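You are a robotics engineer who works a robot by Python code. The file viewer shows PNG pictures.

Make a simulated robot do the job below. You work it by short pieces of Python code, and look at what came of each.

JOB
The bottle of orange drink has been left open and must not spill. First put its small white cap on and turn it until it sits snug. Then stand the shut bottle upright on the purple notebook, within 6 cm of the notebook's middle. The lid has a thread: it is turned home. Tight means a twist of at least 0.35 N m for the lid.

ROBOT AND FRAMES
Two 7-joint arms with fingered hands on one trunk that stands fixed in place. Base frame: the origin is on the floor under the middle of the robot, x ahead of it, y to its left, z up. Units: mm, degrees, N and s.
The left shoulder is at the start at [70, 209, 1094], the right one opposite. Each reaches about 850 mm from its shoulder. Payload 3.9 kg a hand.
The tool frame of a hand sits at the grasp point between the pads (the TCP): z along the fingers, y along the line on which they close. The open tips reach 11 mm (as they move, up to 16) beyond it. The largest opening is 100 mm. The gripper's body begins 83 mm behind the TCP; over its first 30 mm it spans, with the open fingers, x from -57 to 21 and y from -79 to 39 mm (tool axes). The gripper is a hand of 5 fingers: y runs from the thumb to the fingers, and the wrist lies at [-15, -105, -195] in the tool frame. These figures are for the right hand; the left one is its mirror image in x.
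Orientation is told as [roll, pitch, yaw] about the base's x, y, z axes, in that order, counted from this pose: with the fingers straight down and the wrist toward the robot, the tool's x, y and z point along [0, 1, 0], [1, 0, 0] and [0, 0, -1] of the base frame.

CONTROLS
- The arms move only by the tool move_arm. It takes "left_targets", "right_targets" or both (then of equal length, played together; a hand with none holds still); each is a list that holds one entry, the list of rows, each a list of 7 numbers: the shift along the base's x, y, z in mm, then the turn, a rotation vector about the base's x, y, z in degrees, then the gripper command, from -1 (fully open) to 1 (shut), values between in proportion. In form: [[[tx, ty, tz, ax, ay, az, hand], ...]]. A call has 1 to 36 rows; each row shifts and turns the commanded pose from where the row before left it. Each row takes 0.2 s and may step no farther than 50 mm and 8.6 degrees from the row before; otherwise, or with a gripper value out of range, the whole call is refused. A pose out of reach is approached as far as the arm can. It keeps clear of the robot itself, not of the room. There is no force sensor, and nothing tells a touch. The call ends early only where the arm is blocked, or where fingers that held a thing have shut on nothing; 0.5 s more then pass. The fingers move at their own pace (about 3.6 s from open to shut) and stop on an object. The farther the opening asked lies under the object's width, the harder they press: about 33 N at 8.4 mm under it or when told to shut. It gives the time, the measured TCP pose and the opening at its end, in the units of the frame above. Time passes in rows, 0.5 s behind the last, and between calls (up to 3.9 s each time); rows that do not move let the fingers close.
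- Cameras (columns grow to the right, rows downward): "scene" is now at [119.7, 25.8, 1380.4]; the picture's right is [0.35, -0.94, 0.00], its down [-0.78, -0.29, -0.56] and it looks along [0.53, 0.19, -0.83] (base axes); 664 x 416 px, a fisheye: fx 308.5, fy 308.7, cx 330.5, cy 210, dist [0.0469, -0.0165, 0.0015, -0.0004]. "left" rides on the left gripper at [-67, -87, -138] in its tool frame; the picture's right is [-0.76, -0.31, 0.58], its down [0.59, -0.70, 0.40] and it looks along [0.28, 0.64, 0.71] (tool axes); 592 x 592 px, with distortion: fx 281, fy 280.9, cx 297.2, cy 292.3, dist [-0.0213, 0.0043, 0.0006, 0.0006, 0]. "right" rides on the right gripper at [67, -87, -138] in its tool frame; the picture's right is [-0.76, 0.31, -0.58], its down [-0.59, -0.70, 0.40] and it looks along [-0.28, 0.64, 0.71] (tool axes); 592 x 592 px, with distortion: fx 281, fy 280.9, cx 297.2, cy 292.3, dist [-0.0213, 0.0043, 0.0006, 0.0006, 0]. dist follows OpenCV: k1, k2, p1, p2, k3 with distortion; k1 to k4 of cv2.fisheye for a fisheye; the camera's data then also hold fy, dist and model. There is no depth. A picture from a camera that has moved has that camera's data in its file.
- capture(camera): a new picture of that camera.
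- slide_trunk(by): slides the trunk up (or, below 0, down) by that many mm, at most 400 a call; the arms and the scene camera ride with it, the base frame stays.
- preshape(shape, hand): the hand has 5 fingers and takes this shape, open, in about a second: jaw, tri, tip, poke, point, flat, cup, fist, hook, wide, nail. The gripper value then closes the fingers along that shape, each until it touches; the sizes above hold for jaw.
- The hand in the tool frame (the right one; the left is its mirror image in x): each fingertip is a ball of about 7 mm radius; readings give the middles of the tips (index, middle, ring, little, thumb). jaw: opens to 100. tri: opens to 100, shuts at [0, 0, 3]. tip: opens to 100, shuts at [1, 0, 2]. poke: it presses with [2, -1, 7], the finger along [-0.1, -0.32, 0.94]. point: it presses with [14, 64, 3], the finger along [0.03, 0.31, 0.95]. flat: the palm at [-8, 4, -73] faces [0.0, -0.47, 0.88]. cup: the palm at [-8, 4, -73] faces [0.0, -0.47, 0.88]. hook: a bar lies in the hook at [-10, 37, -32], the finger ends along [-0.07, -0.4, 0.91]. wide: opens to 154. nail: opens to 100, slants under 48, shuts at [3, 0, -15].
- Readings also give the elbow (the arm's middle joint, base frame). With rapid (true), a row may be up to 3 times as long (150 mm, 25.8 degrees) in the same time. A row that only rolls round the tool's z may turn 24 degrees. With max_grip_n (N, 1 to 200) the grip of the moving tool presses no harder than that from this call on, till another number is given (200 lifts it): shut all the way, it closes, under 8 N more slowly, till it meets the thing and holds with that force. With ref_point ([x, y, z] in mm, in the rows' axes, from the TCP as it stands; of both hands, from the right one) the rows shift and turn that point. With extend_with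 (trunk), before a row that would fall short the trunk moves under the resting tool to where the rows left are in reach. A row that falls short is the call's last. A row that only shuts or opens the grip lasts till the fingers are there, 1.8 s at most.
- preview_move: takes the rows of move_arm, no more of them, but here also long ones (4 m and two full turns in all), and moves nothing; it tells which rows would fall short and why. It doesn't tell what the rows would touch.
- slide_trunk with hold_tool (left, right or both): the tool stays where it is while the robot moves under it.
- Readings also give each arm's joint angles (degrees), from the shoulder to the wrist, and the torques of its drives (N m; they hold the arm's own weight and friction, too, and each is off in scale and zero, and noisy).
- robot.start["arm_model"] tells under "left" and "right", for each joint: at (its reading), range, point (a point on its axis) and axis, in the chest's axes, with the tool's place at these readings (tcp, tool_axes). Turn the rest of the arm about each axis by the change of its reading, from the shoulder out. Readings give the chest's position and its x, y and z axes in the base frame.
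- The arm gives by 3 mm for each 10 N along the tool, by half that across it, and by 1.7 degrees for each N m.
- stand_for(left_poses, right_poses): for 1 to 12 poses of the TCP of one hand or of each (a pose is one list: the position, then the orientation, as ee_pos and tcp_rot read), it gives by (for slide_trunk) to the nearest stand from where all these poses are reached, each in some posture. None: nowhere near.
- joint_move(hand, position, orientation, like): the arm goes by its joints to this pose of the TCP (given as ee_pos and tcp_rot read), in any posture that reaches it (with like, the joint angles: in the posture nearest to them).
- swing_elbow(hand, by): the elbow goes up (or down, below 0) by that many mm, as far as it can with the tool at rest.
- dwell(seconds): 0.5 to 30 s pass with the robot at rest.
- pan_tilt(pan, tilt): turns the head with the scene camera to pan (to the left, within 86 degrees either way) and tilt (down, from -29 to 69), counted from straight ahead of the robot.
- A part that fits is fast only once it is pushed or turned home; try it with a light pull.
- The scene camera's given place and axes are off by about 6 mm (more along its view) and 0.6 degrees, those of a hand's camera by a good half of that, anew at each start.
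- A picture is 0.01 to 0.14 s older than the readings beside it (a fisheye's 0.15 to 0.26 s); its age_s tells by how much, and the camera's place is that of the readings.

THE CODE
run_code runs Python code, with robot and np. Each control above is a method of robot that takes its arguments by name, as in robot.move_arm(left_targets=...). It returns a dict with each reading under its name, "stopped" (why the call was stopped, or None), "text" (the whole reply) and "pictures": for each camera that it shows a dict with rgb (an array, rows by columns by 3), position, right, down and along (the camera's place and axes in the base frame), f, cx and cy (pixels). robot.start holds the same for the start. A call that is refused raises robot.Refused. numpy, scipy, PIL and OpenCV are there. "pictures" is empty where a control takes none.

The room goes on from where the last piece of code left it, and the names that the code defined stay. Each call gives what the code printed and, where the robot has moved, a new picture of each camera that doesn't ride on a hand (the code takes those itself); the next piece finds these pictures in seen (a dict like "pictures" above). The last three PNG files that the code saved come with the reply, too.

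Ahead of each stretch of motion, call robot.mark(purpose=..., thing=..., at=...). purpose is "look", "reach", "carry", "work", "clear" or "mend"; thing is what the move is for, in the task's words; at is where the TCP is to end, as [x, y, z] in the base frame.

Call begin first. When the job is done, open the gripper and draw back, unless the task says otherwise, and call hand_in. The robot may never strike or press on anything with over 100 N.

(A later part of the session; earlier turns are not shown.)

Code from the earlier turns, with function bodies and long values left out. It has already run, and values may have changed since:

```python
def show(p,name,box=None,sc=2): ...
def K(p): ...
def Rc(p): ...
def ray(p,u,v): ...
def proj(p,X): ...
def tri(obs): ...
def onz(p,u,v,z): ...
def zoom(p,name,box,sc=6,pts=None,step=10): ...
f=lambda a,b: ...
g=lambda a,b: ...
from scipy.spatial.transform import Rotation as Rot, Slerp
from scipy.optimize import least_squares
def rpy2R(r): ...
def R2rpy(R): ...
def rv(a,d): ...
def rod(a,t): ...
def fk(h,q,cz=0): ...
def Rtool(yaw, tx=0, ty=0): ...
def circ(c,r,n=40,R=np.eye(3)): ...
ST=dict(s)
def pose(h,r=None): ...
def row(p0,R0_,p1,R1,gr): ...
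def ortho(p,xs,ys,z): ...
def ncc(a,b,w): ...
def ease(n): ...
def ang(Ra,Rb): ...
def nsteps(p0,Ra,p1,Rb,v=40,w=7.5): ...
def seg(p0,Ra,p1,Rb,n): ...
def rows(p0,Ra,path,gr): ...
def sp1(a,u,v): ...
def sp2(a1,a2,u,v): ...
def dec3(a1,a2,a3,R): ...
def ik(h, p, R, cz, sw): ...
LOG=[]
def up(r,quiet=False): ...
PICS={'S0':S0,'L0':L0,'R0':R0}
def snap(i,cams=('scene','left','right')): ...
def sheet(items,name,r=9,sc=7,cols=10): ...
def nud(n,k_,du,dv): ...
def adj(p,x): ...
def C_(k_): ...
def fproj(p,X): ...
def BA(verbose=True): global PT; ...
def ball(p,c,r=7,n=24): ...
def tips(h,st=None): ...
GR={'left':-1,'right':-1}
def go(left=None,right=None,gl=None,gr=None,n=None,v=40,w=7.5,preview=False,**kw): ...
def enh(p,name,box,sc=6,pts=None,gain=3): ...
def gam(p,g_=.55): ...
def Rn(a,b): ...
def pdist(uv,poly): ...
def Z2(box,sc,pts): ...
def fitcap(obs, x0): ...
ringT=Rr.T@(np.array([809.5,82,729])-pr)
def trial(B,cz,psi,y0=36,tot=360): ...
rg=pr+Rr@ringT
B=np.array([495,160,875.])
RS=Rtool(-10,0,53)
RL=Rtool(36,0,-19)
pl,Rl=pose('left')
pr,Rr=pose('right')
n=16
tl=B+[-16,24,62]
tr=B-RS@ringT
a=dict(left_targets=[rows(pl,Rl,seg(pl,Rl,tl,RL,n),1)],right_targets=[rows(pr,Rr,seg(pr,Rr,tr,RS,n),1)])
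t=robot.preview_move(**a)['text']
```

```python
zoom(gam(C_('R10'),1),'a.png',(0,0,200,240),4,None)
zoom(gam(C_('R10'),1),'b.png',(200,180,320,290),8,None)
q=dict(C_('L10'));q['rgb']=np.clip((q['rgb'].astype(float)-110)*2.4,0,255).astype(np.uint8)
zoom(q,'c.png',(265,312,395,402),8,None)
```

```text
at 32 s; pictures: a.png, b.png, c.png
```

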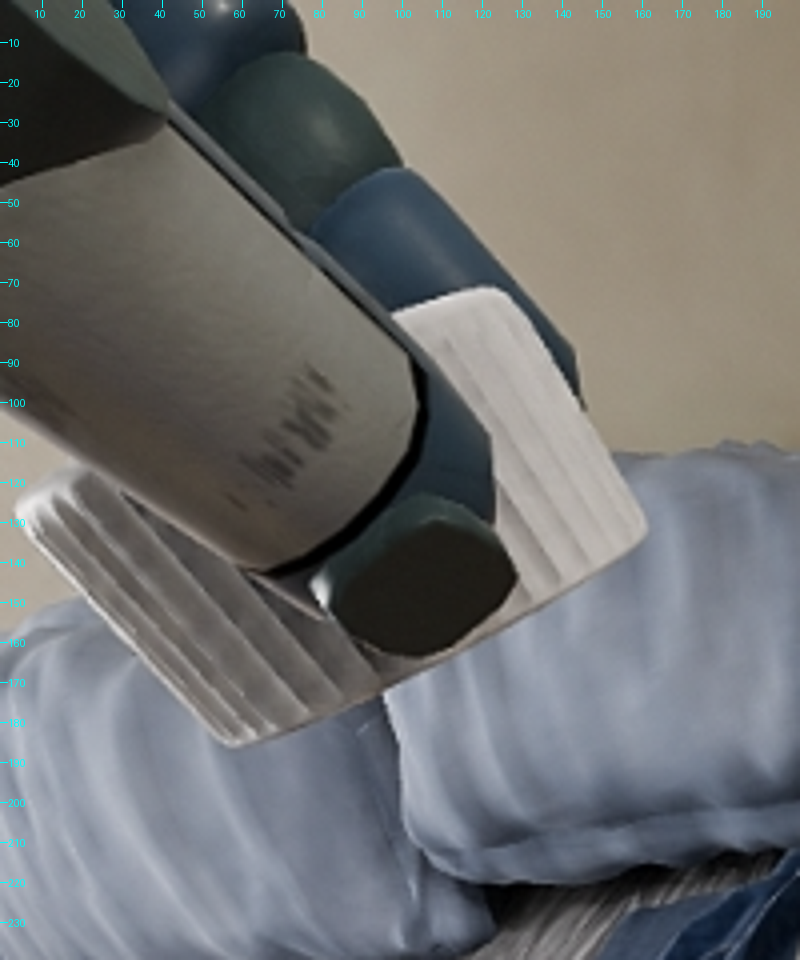

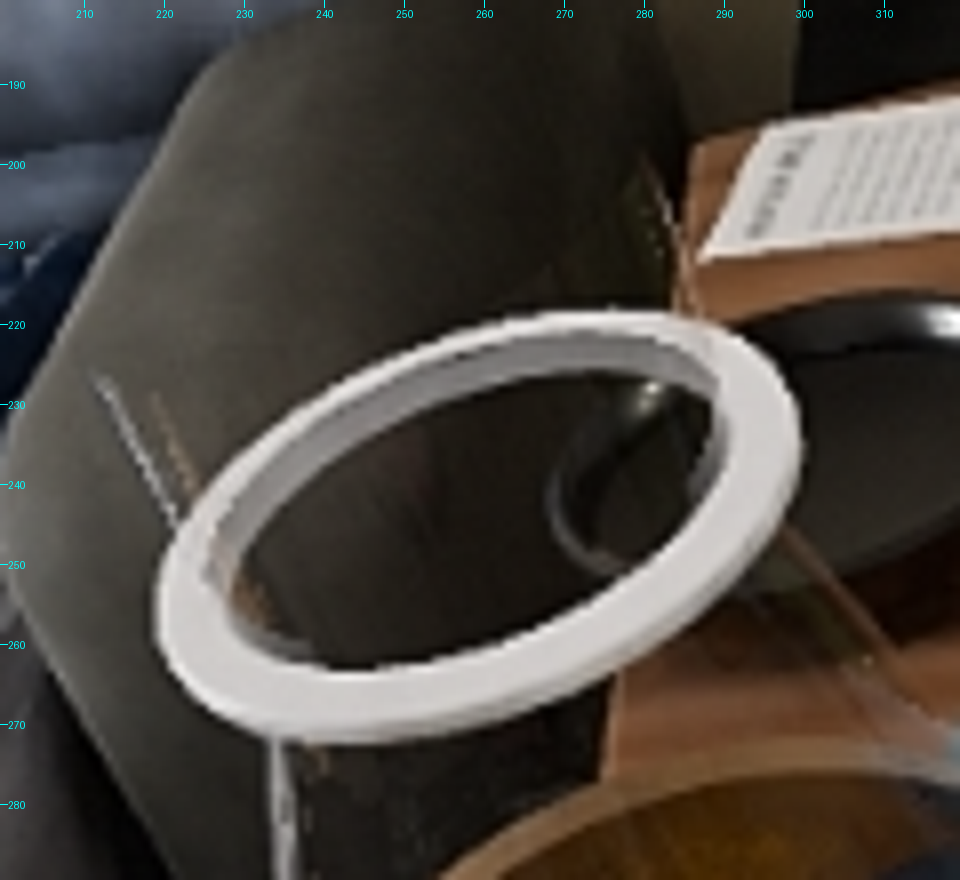

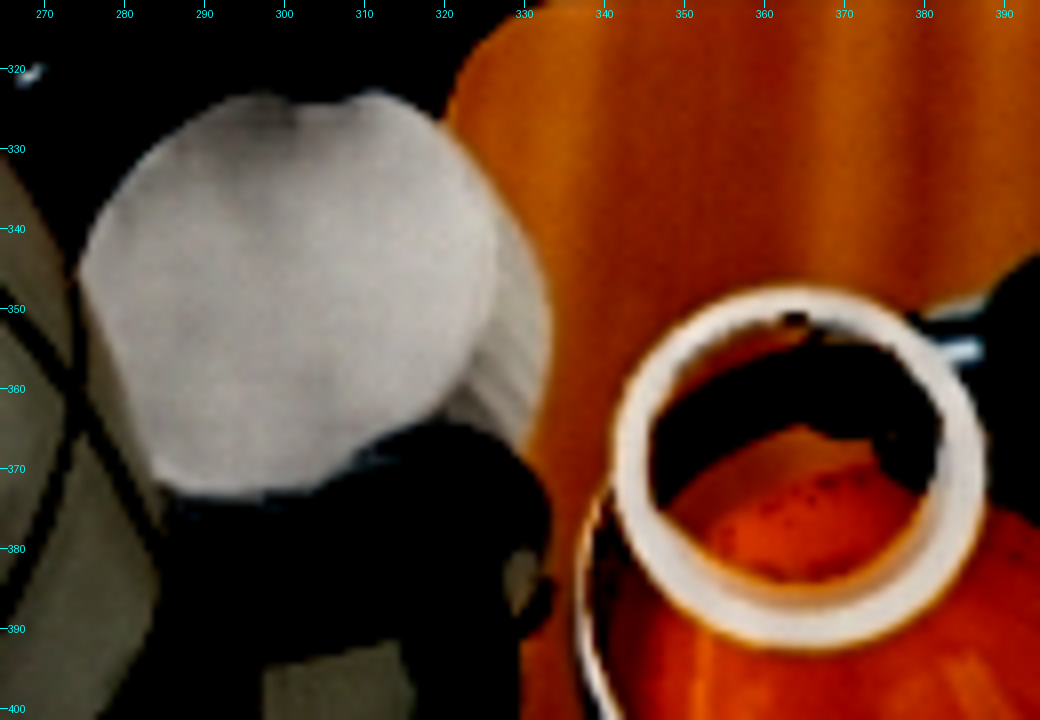

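```python
from scipy.spatial import ConvexHull
def sil(p,c,R,rings):
    uv=np.vstack([fproj(p,circ(c+h*R[:,2],r,90,R)) for r,h in rings]);return uv[ConvexHull(uv).vertices]
b7=(180,170)
up7={'ring':Z2(b7,3,[(117,238),(135,200),(175,165),(230,140),(290,132),(335,146),(353,176),(338,213),(295,250),(240,274),(180,284),(135,272)]),
'lab':Z2(b7,3,[(185,510),(230,552),(300,568),(370,557),(430,525)]),
'bot':Z2(b7,3,[(390,830),(420,850),(470,859),(520,842),(558,805),(574,750)])}
def res(x):
    p=C_('R7');I=np.eye(3)
    return np.r_[pdist(up7['ring'],sil(p,x[:3],I,[(x[3],0),(x[3],-x[4])]))/.5,pdist(up7['lab'],sil(p,x[:3],I,[(x[5],x[6])]))/.5,pdist(up7['bot'],sil(p,x[:3],I,[(x[7],-181)]))/.5,(x[:3]-[811,81.3,730.3])/1.2,(x[4]-2.2)/.5]
o=least_squares(res,[811,81,730,17.3,2.2,27.5,-45,30]);print(o.x,np.sqrt((o.fun**2).mean()));BP=o.x[3:]
BM={'ring':[(BP[0],0),(BP[0],-BP[1])],'lab':[(BP[2],BP[3])],'bot':[(BP[4],-181)]}
def fitboth(bo,co,b0,c0):
    pk=sorted({k_ for k_,_,_ in bo+co})
    def res(x):
        P={k_:adj(C_(k_),x[12+6*i:18+6*i]) for i,k_ in enumerate(pk)}
        rc,hc=x[10:12];CM={'top':[(rc-.3,0)],'sil':[(rc-.7,0),(rc,-.7),(rc,-hc)]}
        r=[pdist(uv,sil(P[k_],x[:3],Rn(*x[3:5]),BM[w]))/.5 for k_,w,uv in bo]+[pdist(uv,sil(P[k_],x[5:8],Rn(*x[8:10]),CM[w]))/.5 for k_,w,uv in co]
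        return np.r_[np.concatenate(r),(rc-16.8)/.3,(hc-15.5)/.7,(x[12:].reshape(-1,6)/[1,1,1.5,.12,.12,.12]).ravel(),(x[:10]-x0[:10])/100]
    x0=np.r_[b0,0,0,c0,0,0,16.8,15.5,np.zeros(6*len(pk))]
    o=least_squares(res,x0,loss='soft_l1');x=o.x
    print('ring',x[:5],'cap',x[5:12],'rms',np.sqrt((o.fun**2).mean())*.5,'cams',x[12:]);return x
bR=(200,180);bL=(265,312);bR2=(100,90)
bo=[('R10','ring',Z2(bR,8,[(158,610),(180,530),(250,450),(360,372),(480,325),(600,311),(710,327),(780,380),(801,450),(775,540),(700,620),(600,680),(480,725),(360,744),(250,730),(185,680)])),
('R10','lab',Z2(bR2,3,[(425,772),(470,810),(540,825),(610,815),(660,790)])),('R10','bot',Z2(bR2,3,[(608,1050),(650,1085),(705,1097),(760,1080),(795,1040),(808,1000)])),
('L10','ring',Z2(bL,8,[(613,460),(640,370),(710,305),(790,285),(880,304),(955,372),(987,470),(965,560),(900,627),(810,652),(720,632),(645,560)]))]
co=[('R10','sil',Z2((0,0),4,[(15,515),(60,572),(140,658),(222,743),(245,745),(330,715),(480,642),(570,593),(640,545),(647,525),(610,450),(560,368),(512,298),(485,287),(430,300),(60,470)])),
('L10','top',Z2(bL,8,[(80,262),(100,212),(145,152),(205,108),(250,94),(400,97),(450,133),(485,190),(497,260),(480,340),(440,410),(330,480),(250,497),(180,492)])),
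('L10','sil',Z2(bL,8,[(500,200),(535,258),(553,330),(545,400),(530,440)]))]
x=fitboth(bo,co,B,pose('left')[0]);X10=x
fitboth(bo[:3],co[:1],B,pose('left')[0]);fitboth(bo[3:],co[1:],B,pose('left')[0])
Rb=Rn(*x[3:5]);print('cap rel ring',Rb.T@(x[5:8]-x[:3]))
p_,R_=pose('left');print('in tool',R_.T@(x[5:8]-p_),R_.T@Rn(*x[8:10])[:,2])
zoom(adj(C_('R10'),x[18:24]),'b.png',(200,170,320,290),7,np.vstack([circ(x[:3]+h*Rb[:,2],14.3,30,Rb) for h in (0,14)]))
```

```text
[812.55  80.52 730.79  16.82   2.    28.43 -49.45  30.47] 0.7932133267521864
ring [493.98 155.83 875.69   0.65  -1.4 ] cap [479.99 184.56 936.24  -3.42  -1.32  17.07  15.81] rms 0.4195161289048148 cams [ 0.35 -0.72 -0.19  0.07  0.01 -0.04 -0.3   0.76 -0.22 -0.06  0.01  0.02]
ring [495.05 155.72 875.91   0.62  -1.38] cap [479.   182.62 936.53  -3.61  -1.38  16.78  15.47] rms 0.44282105146329526 cams [-0.  0.  0. -0. -0. -0.]
ring [492.76 156.11 875.68   0.22  -3.85] cap [478.82 184.21 937.08  -2.63   0.05  16.85  15.2 ] rms 0.16543231305540143 cams [-0. -0.  0. -0. -0. -0.]
cap rel ring [-12.51  29.41  60.55]
in tool [ 1.41  2.94 -0.54] [-0.27  0.01 -0.96]
at 32 s; pictures: b.png
```

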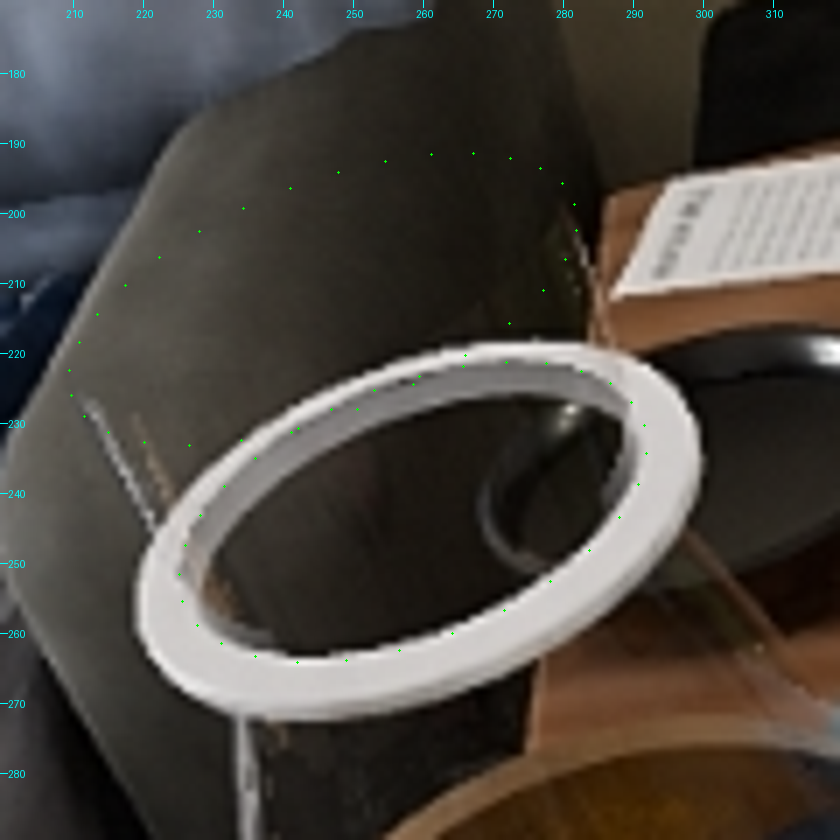

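```python
def rigid(h,pt,newpt,dR,n):
    p_,R_=pose(h);r=Rot.from_matrix(dR).as_rotvec();path=[]
    for e in ease(n):
        D=Rot.from_rotvec(r*e).as_matrix();path.append((pt+(np.array(newpt)-pt)*e+D@(p_-pt),D@R_))
    return rows(p_,R_,path,GR[h])
x=X10;n=6
a=dict(left_targets=[rigid('left',x[5:8],x[:3]+[0,0,35],Rn(*x[8:10]).T,n)],right_targets=[rigid('right',x[:3],x[:3],Rn(*x[3:5]).T,n)])
t=robot.preview_move(**a)['text'];print(t[:200])
if t.startswith('every'):
    up(robot.move_arm(**a));print(ST['left_fingertips'])
    snap(11)
    zoom(C_('R11'),'b.png',(140,110,320,290),5,None)
    zoom(C_('L11'),'a.png',(260,300,400,440),6,None)
    zoom(C_('R11'),'c.png',(220,320,390,470),5,None)
```

```text
every row is in reach
left fingertips at the last pose, as now bent (base frame): [[512.0, 158.0, 911.0], [505.0, 174.0, 907.0], [454.0, 173.0, 959.0], [450.0, 183.0, 964.0], [476.0, 142.0, 909.0]]
ri
t 33.9 stopped None chest [0.5, 0.7, 1149.6]
left [492.2, 155.9, 912.5] [-15.6, -0.6, 36.2] open 25.2 q [140.8, 36.3, 27.5, 133.0, -106.5, -64.9, 160.1] tau [10.32, -3.2, 6.75, -2.93, -0.7, -0.43, -0.04] elbow [243.1, 366.6, 1316.7]
right [495.9, 163.1, 795.1] [52.1, 1.2, -9.9] open 45.1 q [70.1, 21.0, 69.5, 100.4, -18.3, 53.5, -35.6] tau [16.4, -2.08, 8.94, 2.57, -1.06, -0.38, 0.17] elbow [328.5, -287.7, 1041.9]
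[[-9.2, 16.5, 3.7], [8.5, 21.1, 3.1], [23.1, -18.8, -54.1], [32.4, -17.7, -63.1], [-0.2, -20.5, 2.8]]
at 34 s; pictures: scene, b.png, a.png, c.png
```

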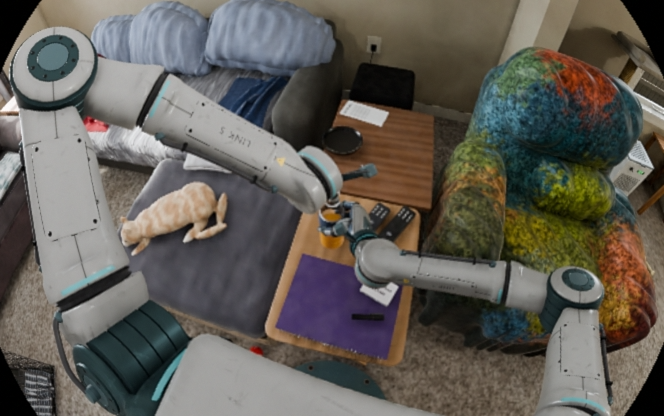

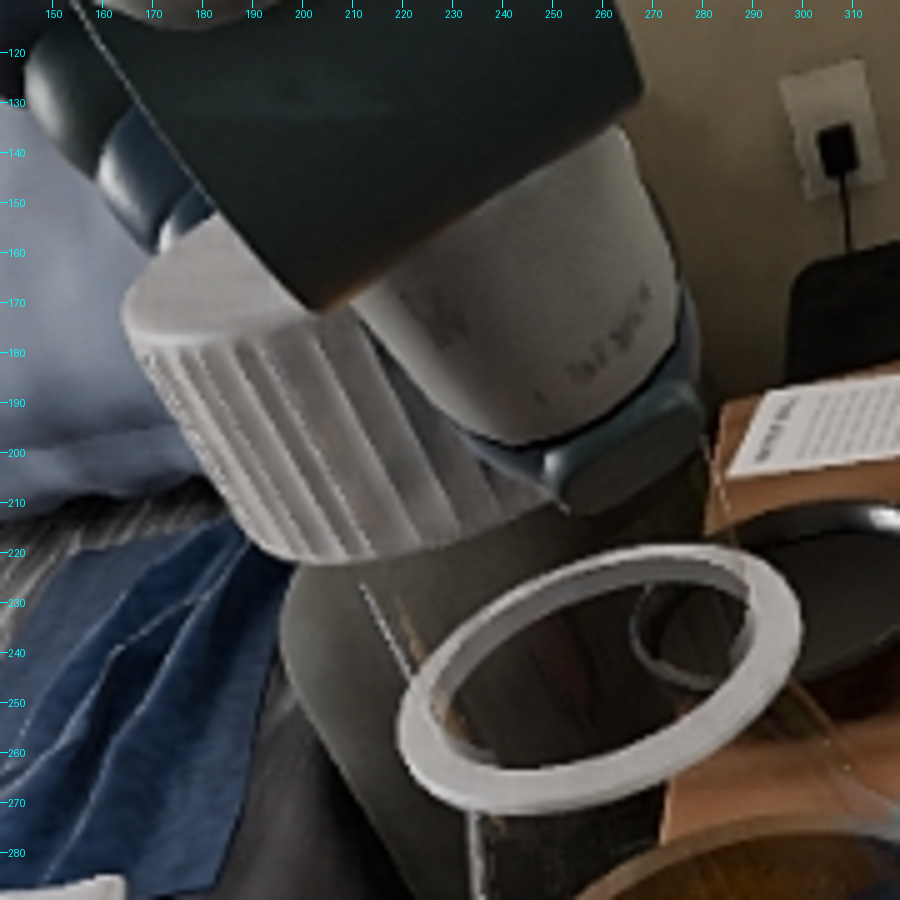

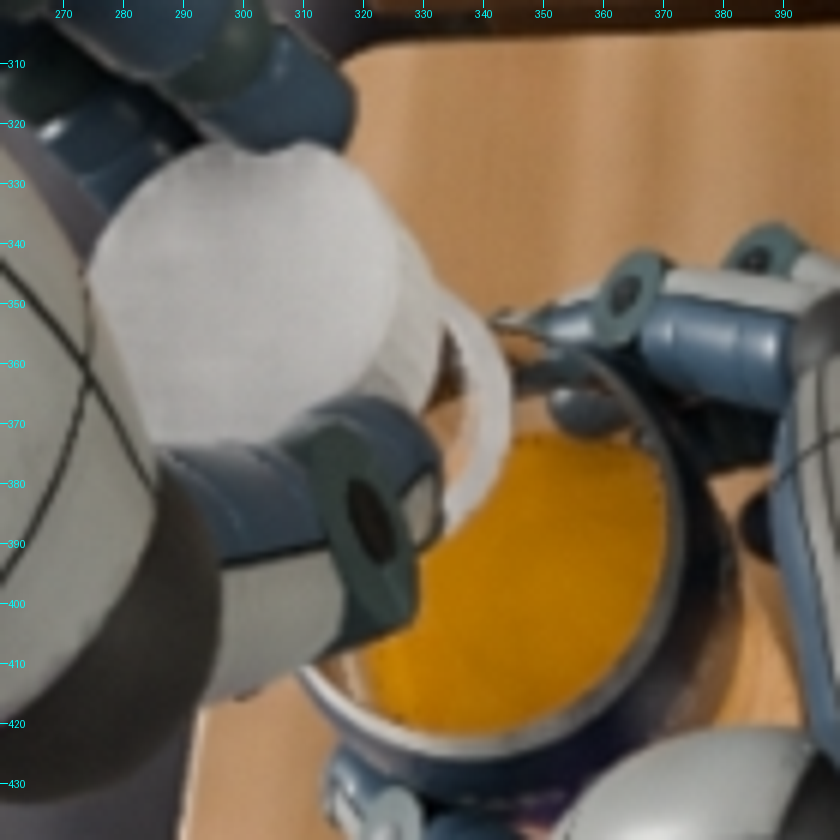

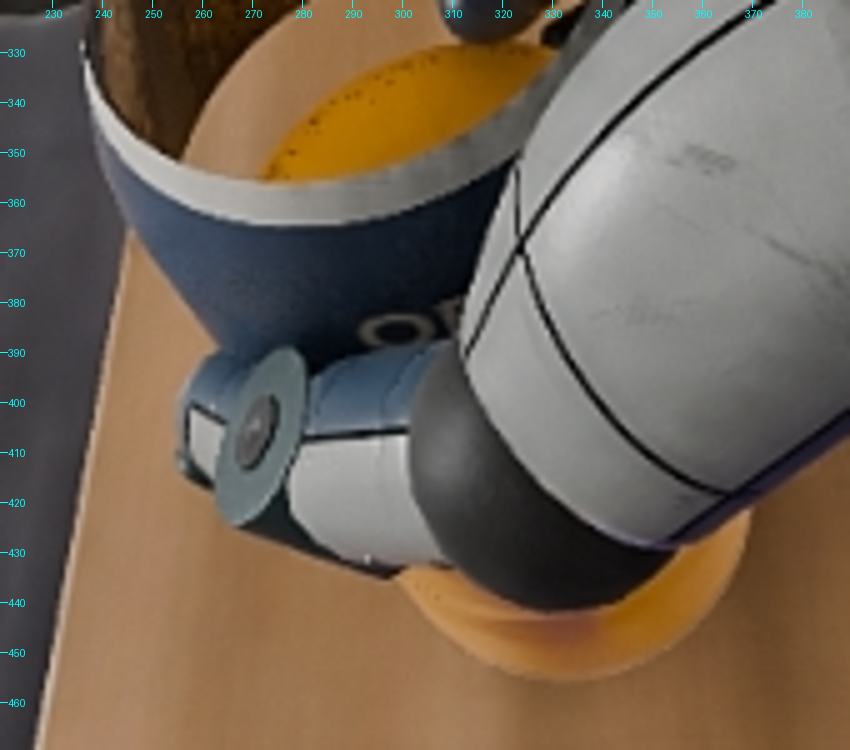

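```python
bR=(140,110);bL=(260,300);bR2=(220,320)
boR=lambda k_:[(k_,'ring',Z2(bR,5,[(398,735),(412,683),(460,630),(530,585),(600,556),(675,544),(740,553),(787,586),(802,630),(785,685),(740,737),(675,776),(600,804),(530,815),(460,807),(415,775)])),
(k_,'lab',Z2(bR2,5,[(105,130),(170,198),(290,226),(400,214),(500,168)])),(k_,'bot',Z2(bR2,5,[(410,598),(470,655),(560,681),(660,654),(725,590),(748,520)]))]
bo=boR('R11')+[('L11','ring',Z2(bL,6,[(450,290),(487,325),(508,375),(511,420),(497,475),(455,530)]))]
co=[('R11','sil',Z2(bR,5,[(200,225),(160,257),(128,292),(122,320),(150,380),(190,450),(235,520),(265,551),(320,565),(400,558),(470,538),(535,508)])),
('L11','top',Z2(bL,6,[(90,265),(105,228),(140,186),(185,155),(215,143),(325,147),(365,175),(390,218),(399,270),(387,330),(355,385),(270,435),(215,446),(165,442)])),
('L11','sil',Z2(bL,6,[(402,225),(428,270),(441,330),(435,375),(423,405)]))]
x=fitboth(bo,co,X10[:3],X10[:3]+[0,0,35]);X11=x
Rb=Rn(*x[3:5]);print('cap rel ring',Rb.T@(x[5:8]-x[:3]),'bottom',Rb.T@(x[5:8]-15.8*Rn(*x[8:10])[:,2]-x[:3]))
p_,R_=pose('left');print('in tool',R_.T@(x[5:8]-p_),R_.T@Rn(*x[8:10])[:,2])
def turn(h,c,deg,n,dz=0,g_=None,es=None):
    p_,R_=pose(h);path=[]
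    for e in (ease(n) if es is None else es):
        D=rv([0,0,1],deg*e);path.append((c+D@(p_-c)+[0,0,dz*e],D@R_))
    return rows(p_,R_,path,GR[h] if g_ is None else g_)
print(robot.preview_move(left_targets=[[[0,0,-15,0,0,0,1]]+turn('left',x[5:8],-360,24,es=np.arange(1,25)/24)])['text'][:400])
```

```text
ring [494.18 155.2  875.88   0.36   0.06] cap [493.44 157.35 912.42   0.83  -0.69  16.95  15.48] rms 0.38895392063480455 cams [ 1.28 -0.28 -0.42  0.02  0.06 -0.03 -1.29  0.33 -0.06 -0.02 -0.03  0.01]
cap rel ring [-0.77  2.38 36.52] bottom [-0.57  2.51 20.72]
in tool [ 0.45  1.86 -0.02] [-0.27 -0.01 -0.96]
left hand would fall short: row 24, 25 (row 24: joint 7 at its end (1 is at the shoulder); short by 2.0 mm and 10.0 degrees; another posture of the arm reaches the last pose; with extend_with the robot looks for a place from which the rows are in reach)
left fingertips at the last pose, as now bent (base frame): [[512.0, 157.0, 896.0], [505.0, 174.0, 892.0], [454.0, 173.0, 944.0], [450.0, 183.0, 9
at 34 s; pictures: scene
```

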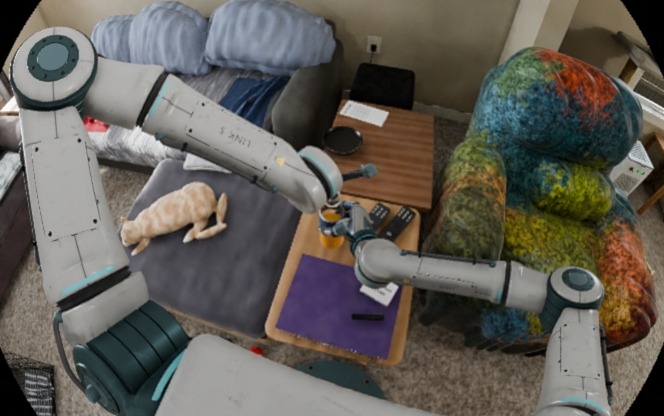

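```python
up(robot.move_arm(left_targets=[[[.4,-1.4,-1,0,0,0,1],[.3,-1,-2,0,0,0,1],[0,0,-3,0,0,0,1],[0,0,-3,0,0,0,1],[0,0,-2,0,0,0,1],[0,0,-1,0,0,0,1]]]));print(ST['left_fingertips'])
snap(12)
def ov(k_,gap,ref='R11',x=X11):
    # overlay in the right camera, which rides with the bottle
    p=adj(C_(ref),x[18:24]);p['rgb']=PICS[k_]['rgb'];Rb=Rn(*x[3:5])
    return p,np.vstack([circ(x[:3]+h*Rb[:,2],r,40,Rb) for h,r in ((0,16.8),(gap,16.95),(gap+15.5,16.7))])
p,pts=ov('R12',8.7);zoom(p,'b.png',(160,130,330,290),5,pts)
zoom(C_('L12'),'a.png',(260,300,400,440),5,None)
```

```text
t 35.4 stopped None chest [0.5, 0.5, 1149.6]
left [493.2, 152.8, 900.5] [-15.6, -0.6, 36.2] open 25.2 q [138.2, 35.1, 27.7, 132.2, -108.7, -65.0, 162.4] tau [11.0, -2.42, 6.27, -3.11, -0.68, -0.39, -0.05] elbow [250.7, 363.5, 1316.5]
right [495.8, 163.0, 795.1] [52.2, 1.1, -9.8] open 45.1 q [70.0, 21.0, 69.6, 100.4, -18.3, 53.5, -35.6] tau [16.41, -1.38, 9.06, 2.71, -1.04, -0.45, 0.19] elbow [328.5, -287.7, 1041.9]
[[-9.2, 16.5, 3.7], [8.5, 21.1, 3.1], [23.1, -18.8, -54.1], [32.4, -17.7, -63.1], [-0.2, -20.5, 2.8]]
at 35 s; pictures: scene, b.png, a.png
```

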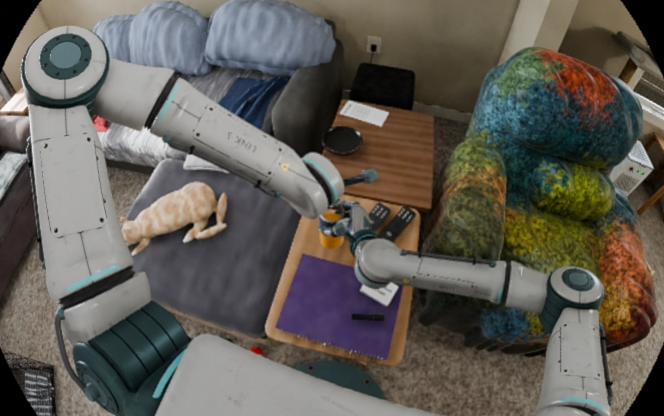

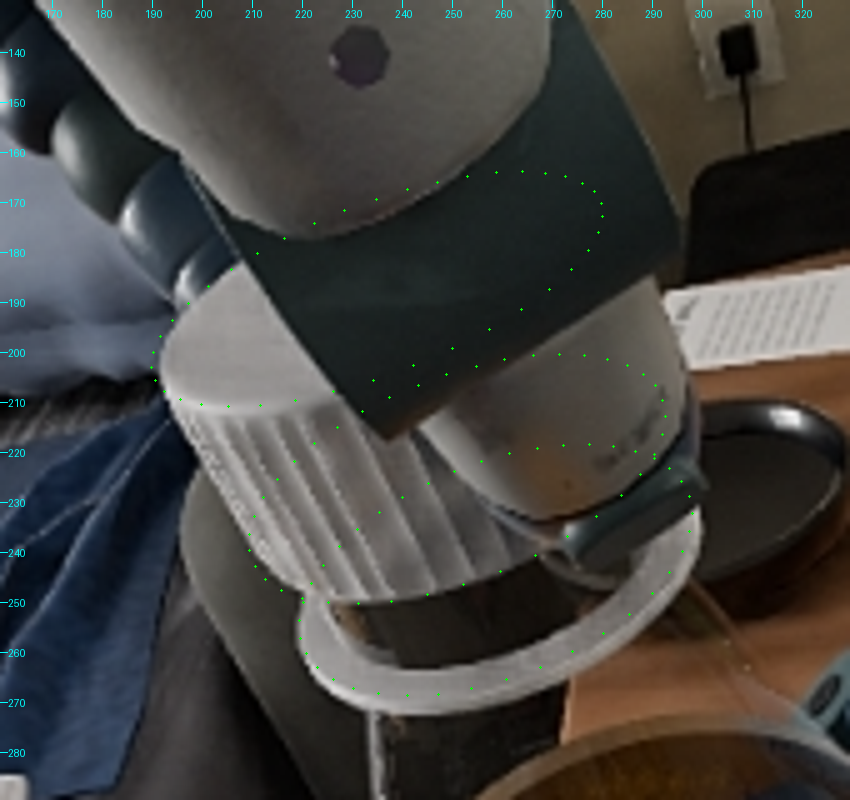

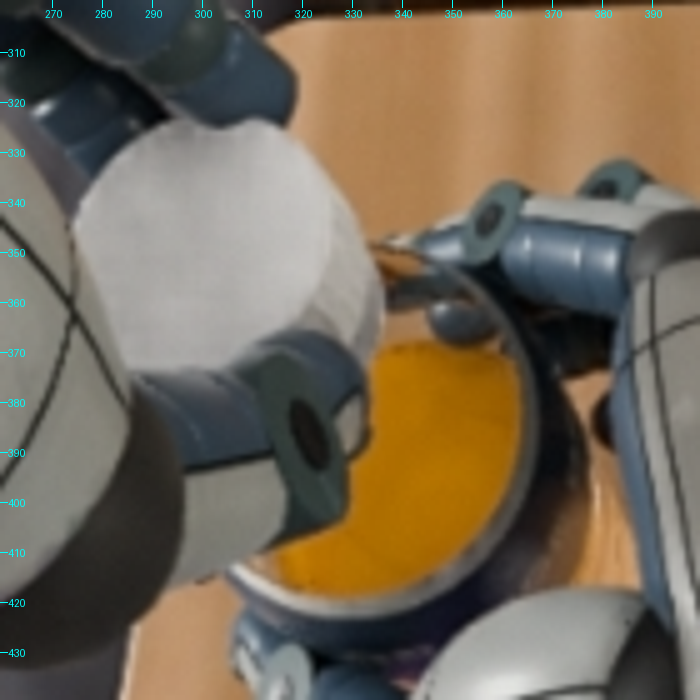

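```python
up(robot.move_arm(left_targets=[[[-.1,.2,-2,0,0,0,1],[0,.1,-2,0,0,0,1],[0,0,-1.5,0,0,0,1],[0,0,-1,0,0,0,1]]]));print(ST['left_fingertips'])
snap(13)
p,pts=ov('R13',2.2);zoom(p,'b.png',(160,130,330,290),5,pts)
zoom(C_('L13'),'a.png',(260,300,400,440),5,None)
```

```text
t 36.7 stopped None chest [0.5, 0.5, 1149.6]
left [493.4, 151.9, 896.6] [-15.7, -0.8, 36.0] open 25.3 q [137.4, 34.9, 27.6, 132.1, -109.7, -65.1, 163.4] tau [10.06, -2.33, 5.34, -2.21, -0.28, -0.22, -0.12] elbow [256.7, 363.8, 1312.1]
right [496.9, 163.8, 793.7] [52.2, 1.2, -9.8] open 44.5 q [69.9, 21.0, 69.6, 100.3, -18.4, 53.4, -35.5] tau [17.73, -2.65, 10.8, 3.33, -1.55, -0.56, 0.28] elbow [326.7, -284.0, 1043.6]
[[-9.2, 16.5, 3.7], [8.9, 21.4, 2.3], [23.1, -18.8, -54.1], [32.4, -17.7, -63.1], [0.3, -21.9, 2.5]]
at 37 s; pictures: scene, b.png, a.png
```

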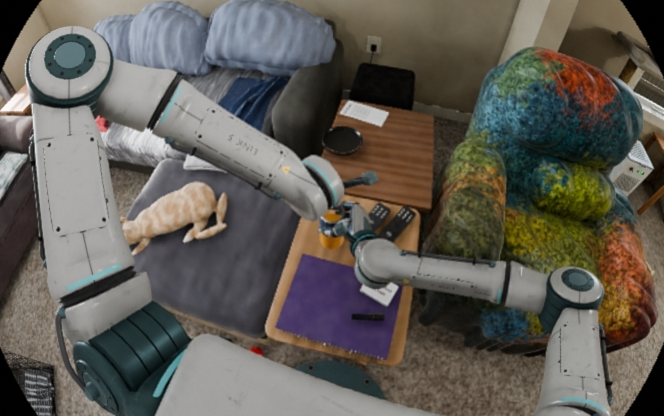

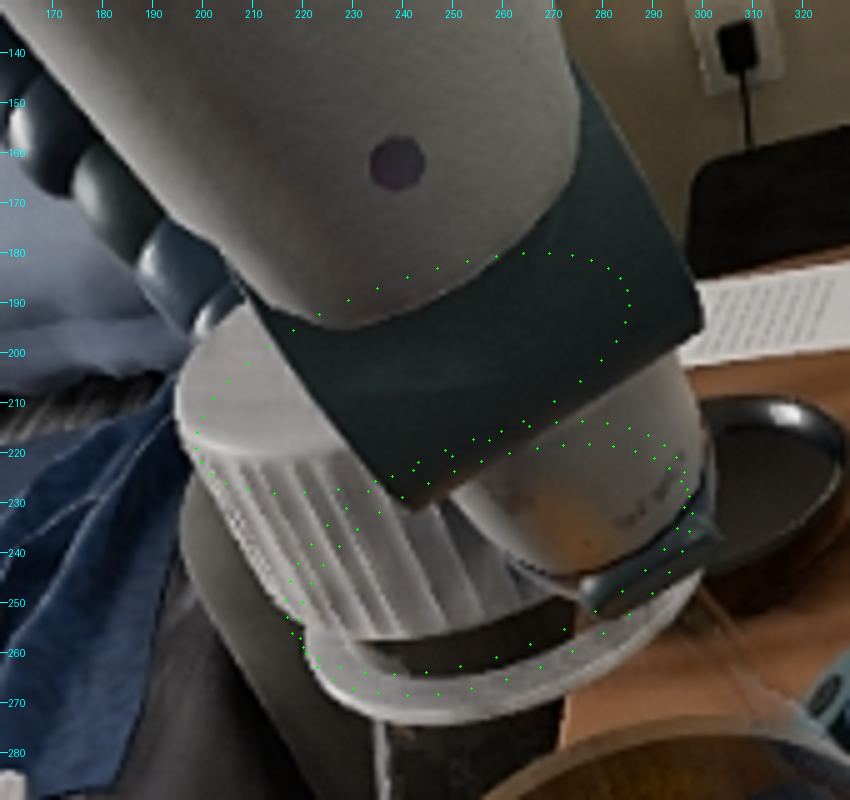

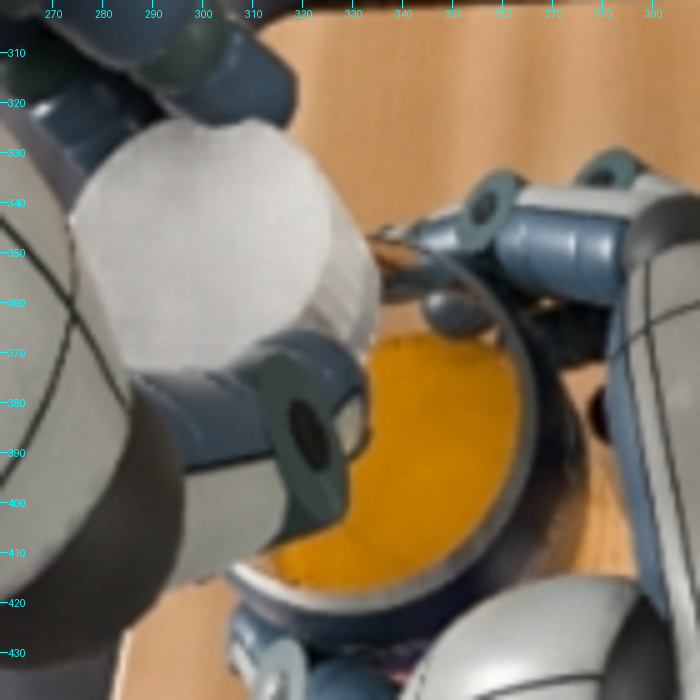

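```python
CT=np.array([0.7,2.3,-0.3])
p_,R_=pose('left');cc=p_+R_@CT
robot.mark(purpose='work',thing='small white cap',at=(p_-[0,0,3]).tolist())
def trap(n,k=2):
    v=np.minimum(1,np.minimum(np.arange(1,n+1),np.arange(n,0,-1))/(k+1));return np.cumsum(v)/v.sum()
rw=turn('left',cc,-180,24,-1.3,es=trap(24))
t=robot.preview_move(left_targets=[rw])['text'];print(t[:150])
if t.startswith('every'):
    up(robot.move_arm(left_targets=[rw],max_grip_n=28));print(ST['left_fingertips'],ST['right_fingertips'])
    snap(14)
    p,pts=ov('R14',4);zoom(p,'b.png',(160,130,380,420),4,pts)
    zoom(C_('L14'),'a.png',(260,300,400,440),5,None)
```

```text
every row is in reach
left fingertips at the last pose, as now bent (base frame): [[476.0, 155.0, 891.0], [483.0, 138.0, 888.0], [533.0, 138.0, 938.0]
t 42.5 stopped None chest [0.5, 0.5, 1150.2]
left [494.1, 158.6, 892.8] [-15.7, -0.9, -144.1] open 19.0 q [98.4, 28.0, 61.8, 66.1, 0.1, -122.5, -65.9] tau [15.84, -2.12, 8.28, -4.35, 0.15, 0.87, -0.36] elbow [333.8, 320.3, 1175.3]
right [498.9, 160.1, 792.6] [52.6, 2.5, -10.2] open 43.6 q [69.8, 21.5, 69.9, 99.9, -16.9, 52.0, -34.8] tau [18.18, -6.91, 10.88, 7.84, -2.19, -2.16, -0.41] elbow [328.7, -287.9, 1043.3]
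[[-2.3, 11.7, 2.4], [8.5, 21.3, 3.4], [23.1, -18.8, -54.1], [32.0, -17.8, -62.9], [6.8, -16.8, 0.8]] [[4.9, 32.2, 3.1], [-11.5, 33.5, 3.9], [-27.6, 33.1, 1.0], [-43.4, 25.8, -11.5], [1.0, -33.6, 3.3]]
at 43 s; pictures: scene, b.png, a.png
```

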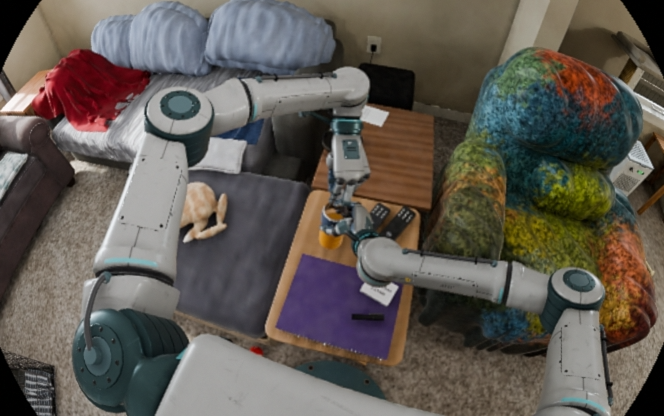

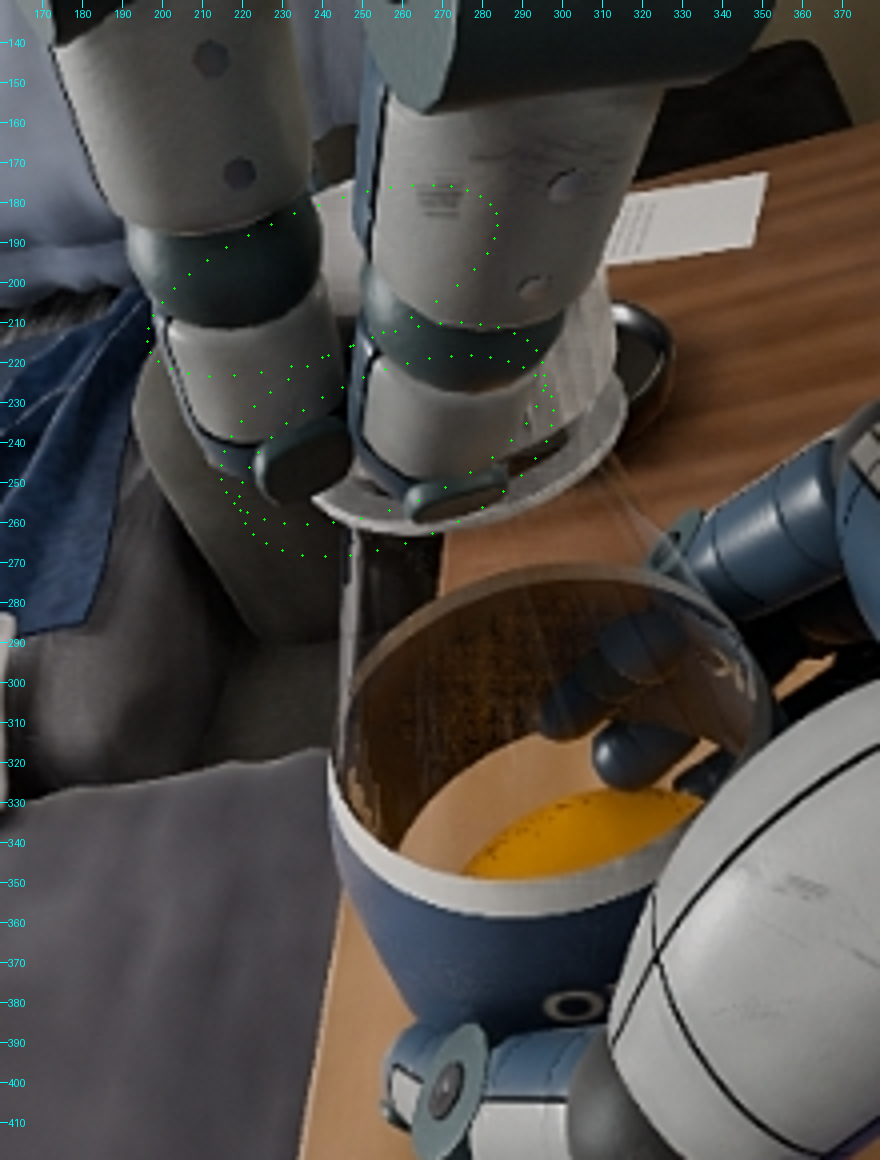

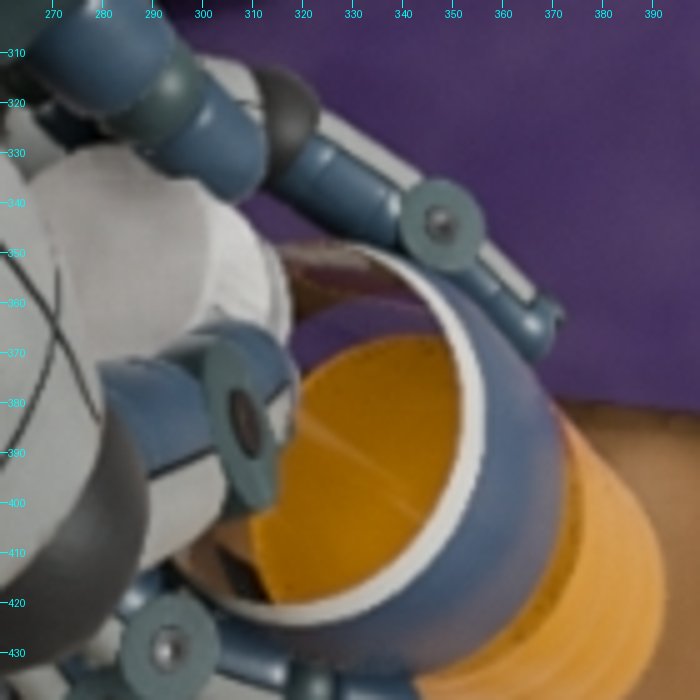

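```python
def Jac(h,st,pt):
    p,R,P,A=fk(h,st[h+'_joint angles'],st['chest position'][2])
    return np.c_[np.cross(A,(pt-P)/1000),A]
SIG=np.array([.35,.35,.2,.25,.06,.06,.04])
def wrench(h,st,tau0,pt):
    J=Jac(h,st,pt);d=-(np.array(st[h+'_joint torques'])-tau0)
    W=J/SIG[:,None];w=np.linalg.lstsq(W,d/SIG,rcond=None)[0];return w,np.sqrt(np.diag(np.linalg.inv(W.T@W)))
tau0=np.mean([l['right_joint torques'] for l in LOG[-4:-2]],0)
for l in LOG[-2:]: print(wrench('right',l,tau0,np.array([495,155,888.])))
zoom(gam(C_('R14'),.8),'b.png',(210,160,340,280),7,None)
zoom(gam(C_('L14'),.9),'a.png',(250,310,400,470),6,None)
zoom(gam(C_('R14'),.9),'c.png',(220,320,390,470),5,None)
```

```text
(array([ 0.37, -1.14, -3.22, -0.12,  0.15,  0.19]), array([0.83, 1.27, 0.91, 0.15, 0.14, 0.16]))
(array([ 8.1 , -2.31, -8.74,  0.45, -0.32, -0.18]), array([0.85, 1.26, 0.91, 0.15, 0.14, 0.15]))
at 43 s; pictures: b.png, a.png, c.png
```

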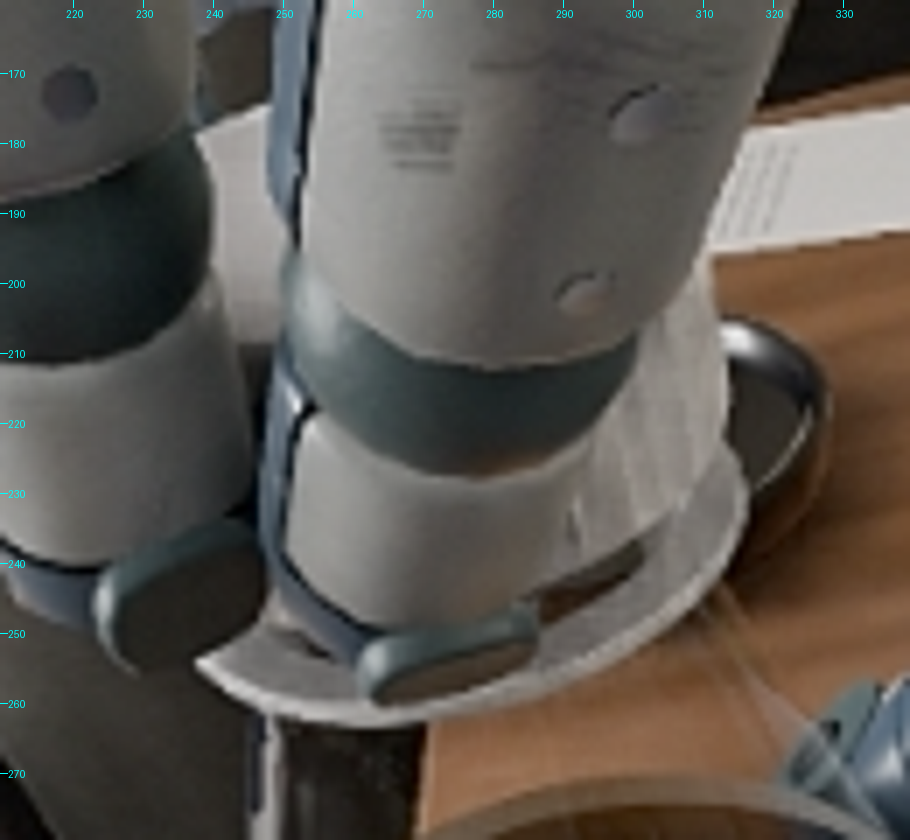

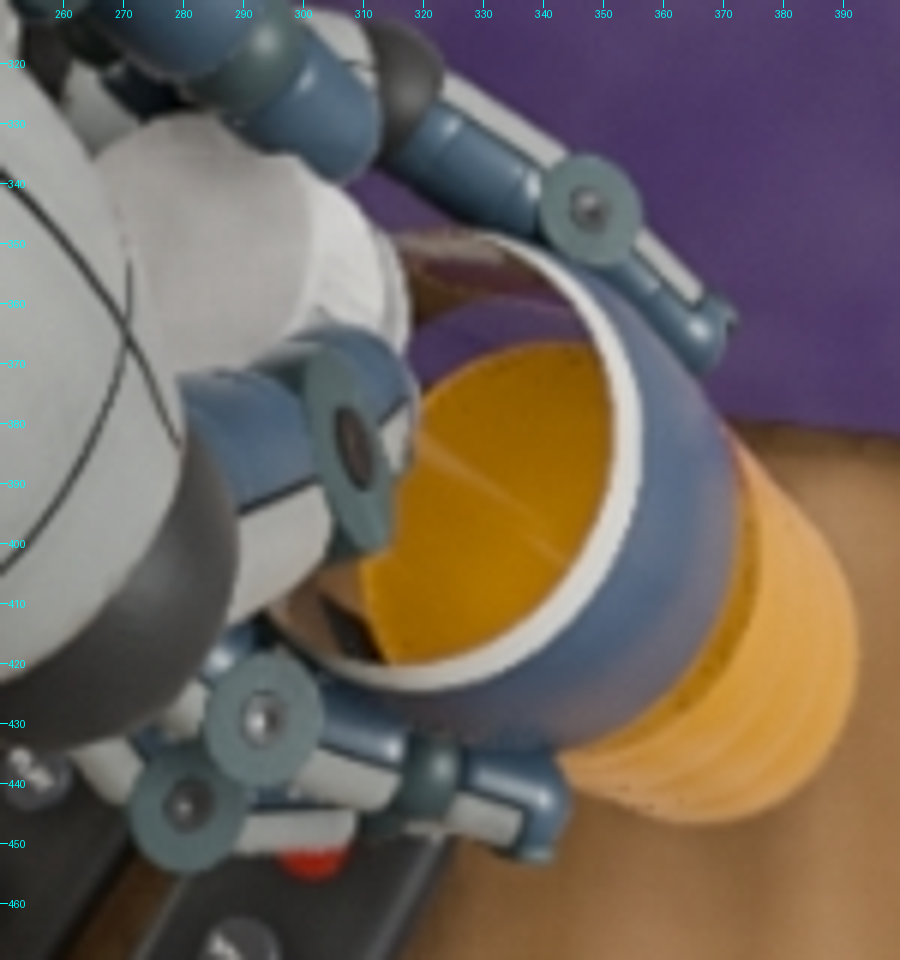

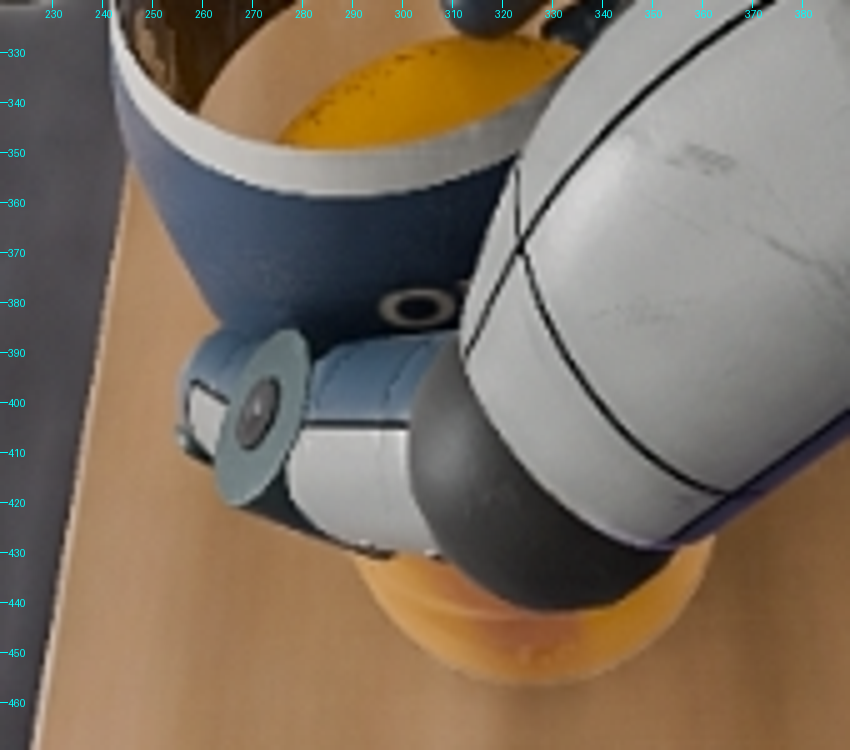

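```python
bR=(210,160);bL=(250,310);bR2=(220,320)
bo=[('R14','ring',Z2(bR,7,[(200,667),(240,697),(300,720),(380,727),(470,716),(560,686),(640,640),(705,585),(742,530),(748,490),(732,448)])),
('R14','lab',Z2(bR2,5,[(135,80),(205,160),(330,197),(430,186),(505,160)])),('R14','bot',Z2(bR2,5,[(360,570),(410,640),(470,676),(540,685),(620,665),(685,610),(712,550)])),
('L14','lab',Z2(bL,6,[(545,255),(605,325),(640,420),(633,520),(585,610),(510,670),(430,690),(350,675)])),
('L14','bot',Z2(bL,6,[(850,610),(858,670),(835,745),(775,805),(700,825),(640,815)])),('L14','ring',Z2(bL,6,[(392,245),(408,285),(412,325)]))]
co=[('R14','sil',Z2(bR,7,[(200,130),(268,103),(712,270),(720,340),(728,410),(530,595),(590,565),(640,535),(690,495)])),('R14','top',Z2(bR,7,[(240,342),(275,340)])),
('L14','top',Z2(bL,6,[(97,160),(135,127),(175,114),(210,115),(298,170),(312,230),(302,290),(270,335),(210,368)])),('L14','sil',Z2(bL,6,[(345,197),(378,245),(391,300),(389,335)]))]
x=fitboth(bo,co,X11[:3]+[10,0,0],X11[:3]+[10,0,18]);X14=x
Rb=Rn(*x[3:5]);print('cap rel ring',Rb.T@(x[5:8]-x[:3]),'bottom',Rb.T@(x[5:8]-15.5*Rn(*x[8:10])[:,2]-x[:3]))
p_,R_=pose('left');print('in tool',R_.T@(x[5:8]-p_),R_.T@Rn(*x[8:10])[:,2]);print((tips('left')-x[5:8])@Rb)
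Rc_=Rn(*x[8:10]);pts=np.vstack([circ(x[:3],16.8,40,Rb),circ(x[5:8],16.7,40,Rc_),circ(x[5:8]-15.5*Rc_[:,2],16.9,40,Rc_)])
zoom(gam(adj(C_('R14'),x[18:24]),.8),'b.png',(210,160,340,280),6,pts)
```

```text
ring [501.09 145.13 874.46   4.31   2.59] cap [501.74 142.92 894.52   6.33   2.42  16.78  15.66] rms 0.8131034503209039 cams [-0.73  1.15 -1.05  0.08  0.04 -0.21 -0.46  1.34 -1.67  0.34  0.04 -0.15]
cap rel ring [-0.26 -0.7  20.17] bottom [-0.21 -0.15  4.68]
in tool [16.09  3.03 -6.25] [-0.16  0.05 -0.99]
[[-18.64  10.82  -4.89]
 [-20.38  -3.29  -7.66]
 [ 27.78   0.6   45.2 ]
 [ 33.17  -8.31  52.22]
 [  9.88  19.99  -5.67]]
at 43 s; pictures: b.png
```

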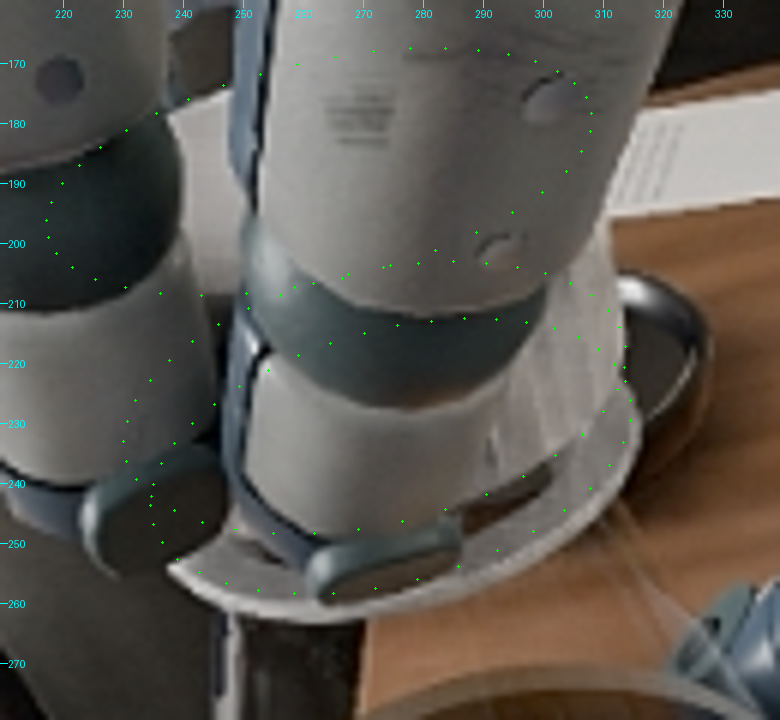

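```python
robot.mark(purpose='work',thing='small white cap',at=[497,150,893])
GR['left']=-0.15
up(robot.move_arm(left_targets=[[[0,0,0,0,0,0,GR['left']]]]));print(ST['left_fingertips'],ST['right_fingertips'])
print(wrench('right',ST,tau0,np.array([495,155,888.]))[0])
snap(15)
zoom(gam(C_('R15'),.8),'b.png',(190,160,340,290),6,None)
zoom(gam(C_('L15'),.9),'a.png',(250,310,400,470),6,None)
zoom(gam(C_('R15'),.9),'c.png',(220,320,390,470),5,None)
```

```text
t 43.9 stopped None chest [0.5, 0.5, 1150.2]
left [496.0, 156.9, 890.9] [-15.6, -0.9, -143.9] open 61.0 q [98.1, 27.6, 61.8, 65.4, 0.1, -122.5, -66.1] tau [16.92, -0.27, 8.13, -2.14, 0.55, 0.05, -0.07] elbow [338.1, 318.5, 1171.9]
right [495.7, 163.1, 794.7] [52.0, 1.0, -9.6] open 42.0 q [70.1, 20.9, 69.4, 100.3, -18.3, 53.5, -35.7] tau [16.91, -2.18, 8.72, 2.34, -1.06, -0.25, 0.13] elbow [327.8, -285.5, 1043.3]
[[-8.2, 37.4, 4.4], [9.0, 36.0, 4.4], [24.5, -16.2, -40.8], [33.1, -17.1, -51.1], [-0.1, -37.4, 3.1]] [[6.3, 29.8, 4.2], [-9.4, 34.4, 4.4], [-26.0, 35.9, 0.9], [-43.4, 25.8, -11.5], [-6.4, -34.9, 3.0]]
[-0.4  -1.64  0.91  0.06  0.18  0.32]
at 44 s; pictures: scene, b.png, a.png, c.png
```

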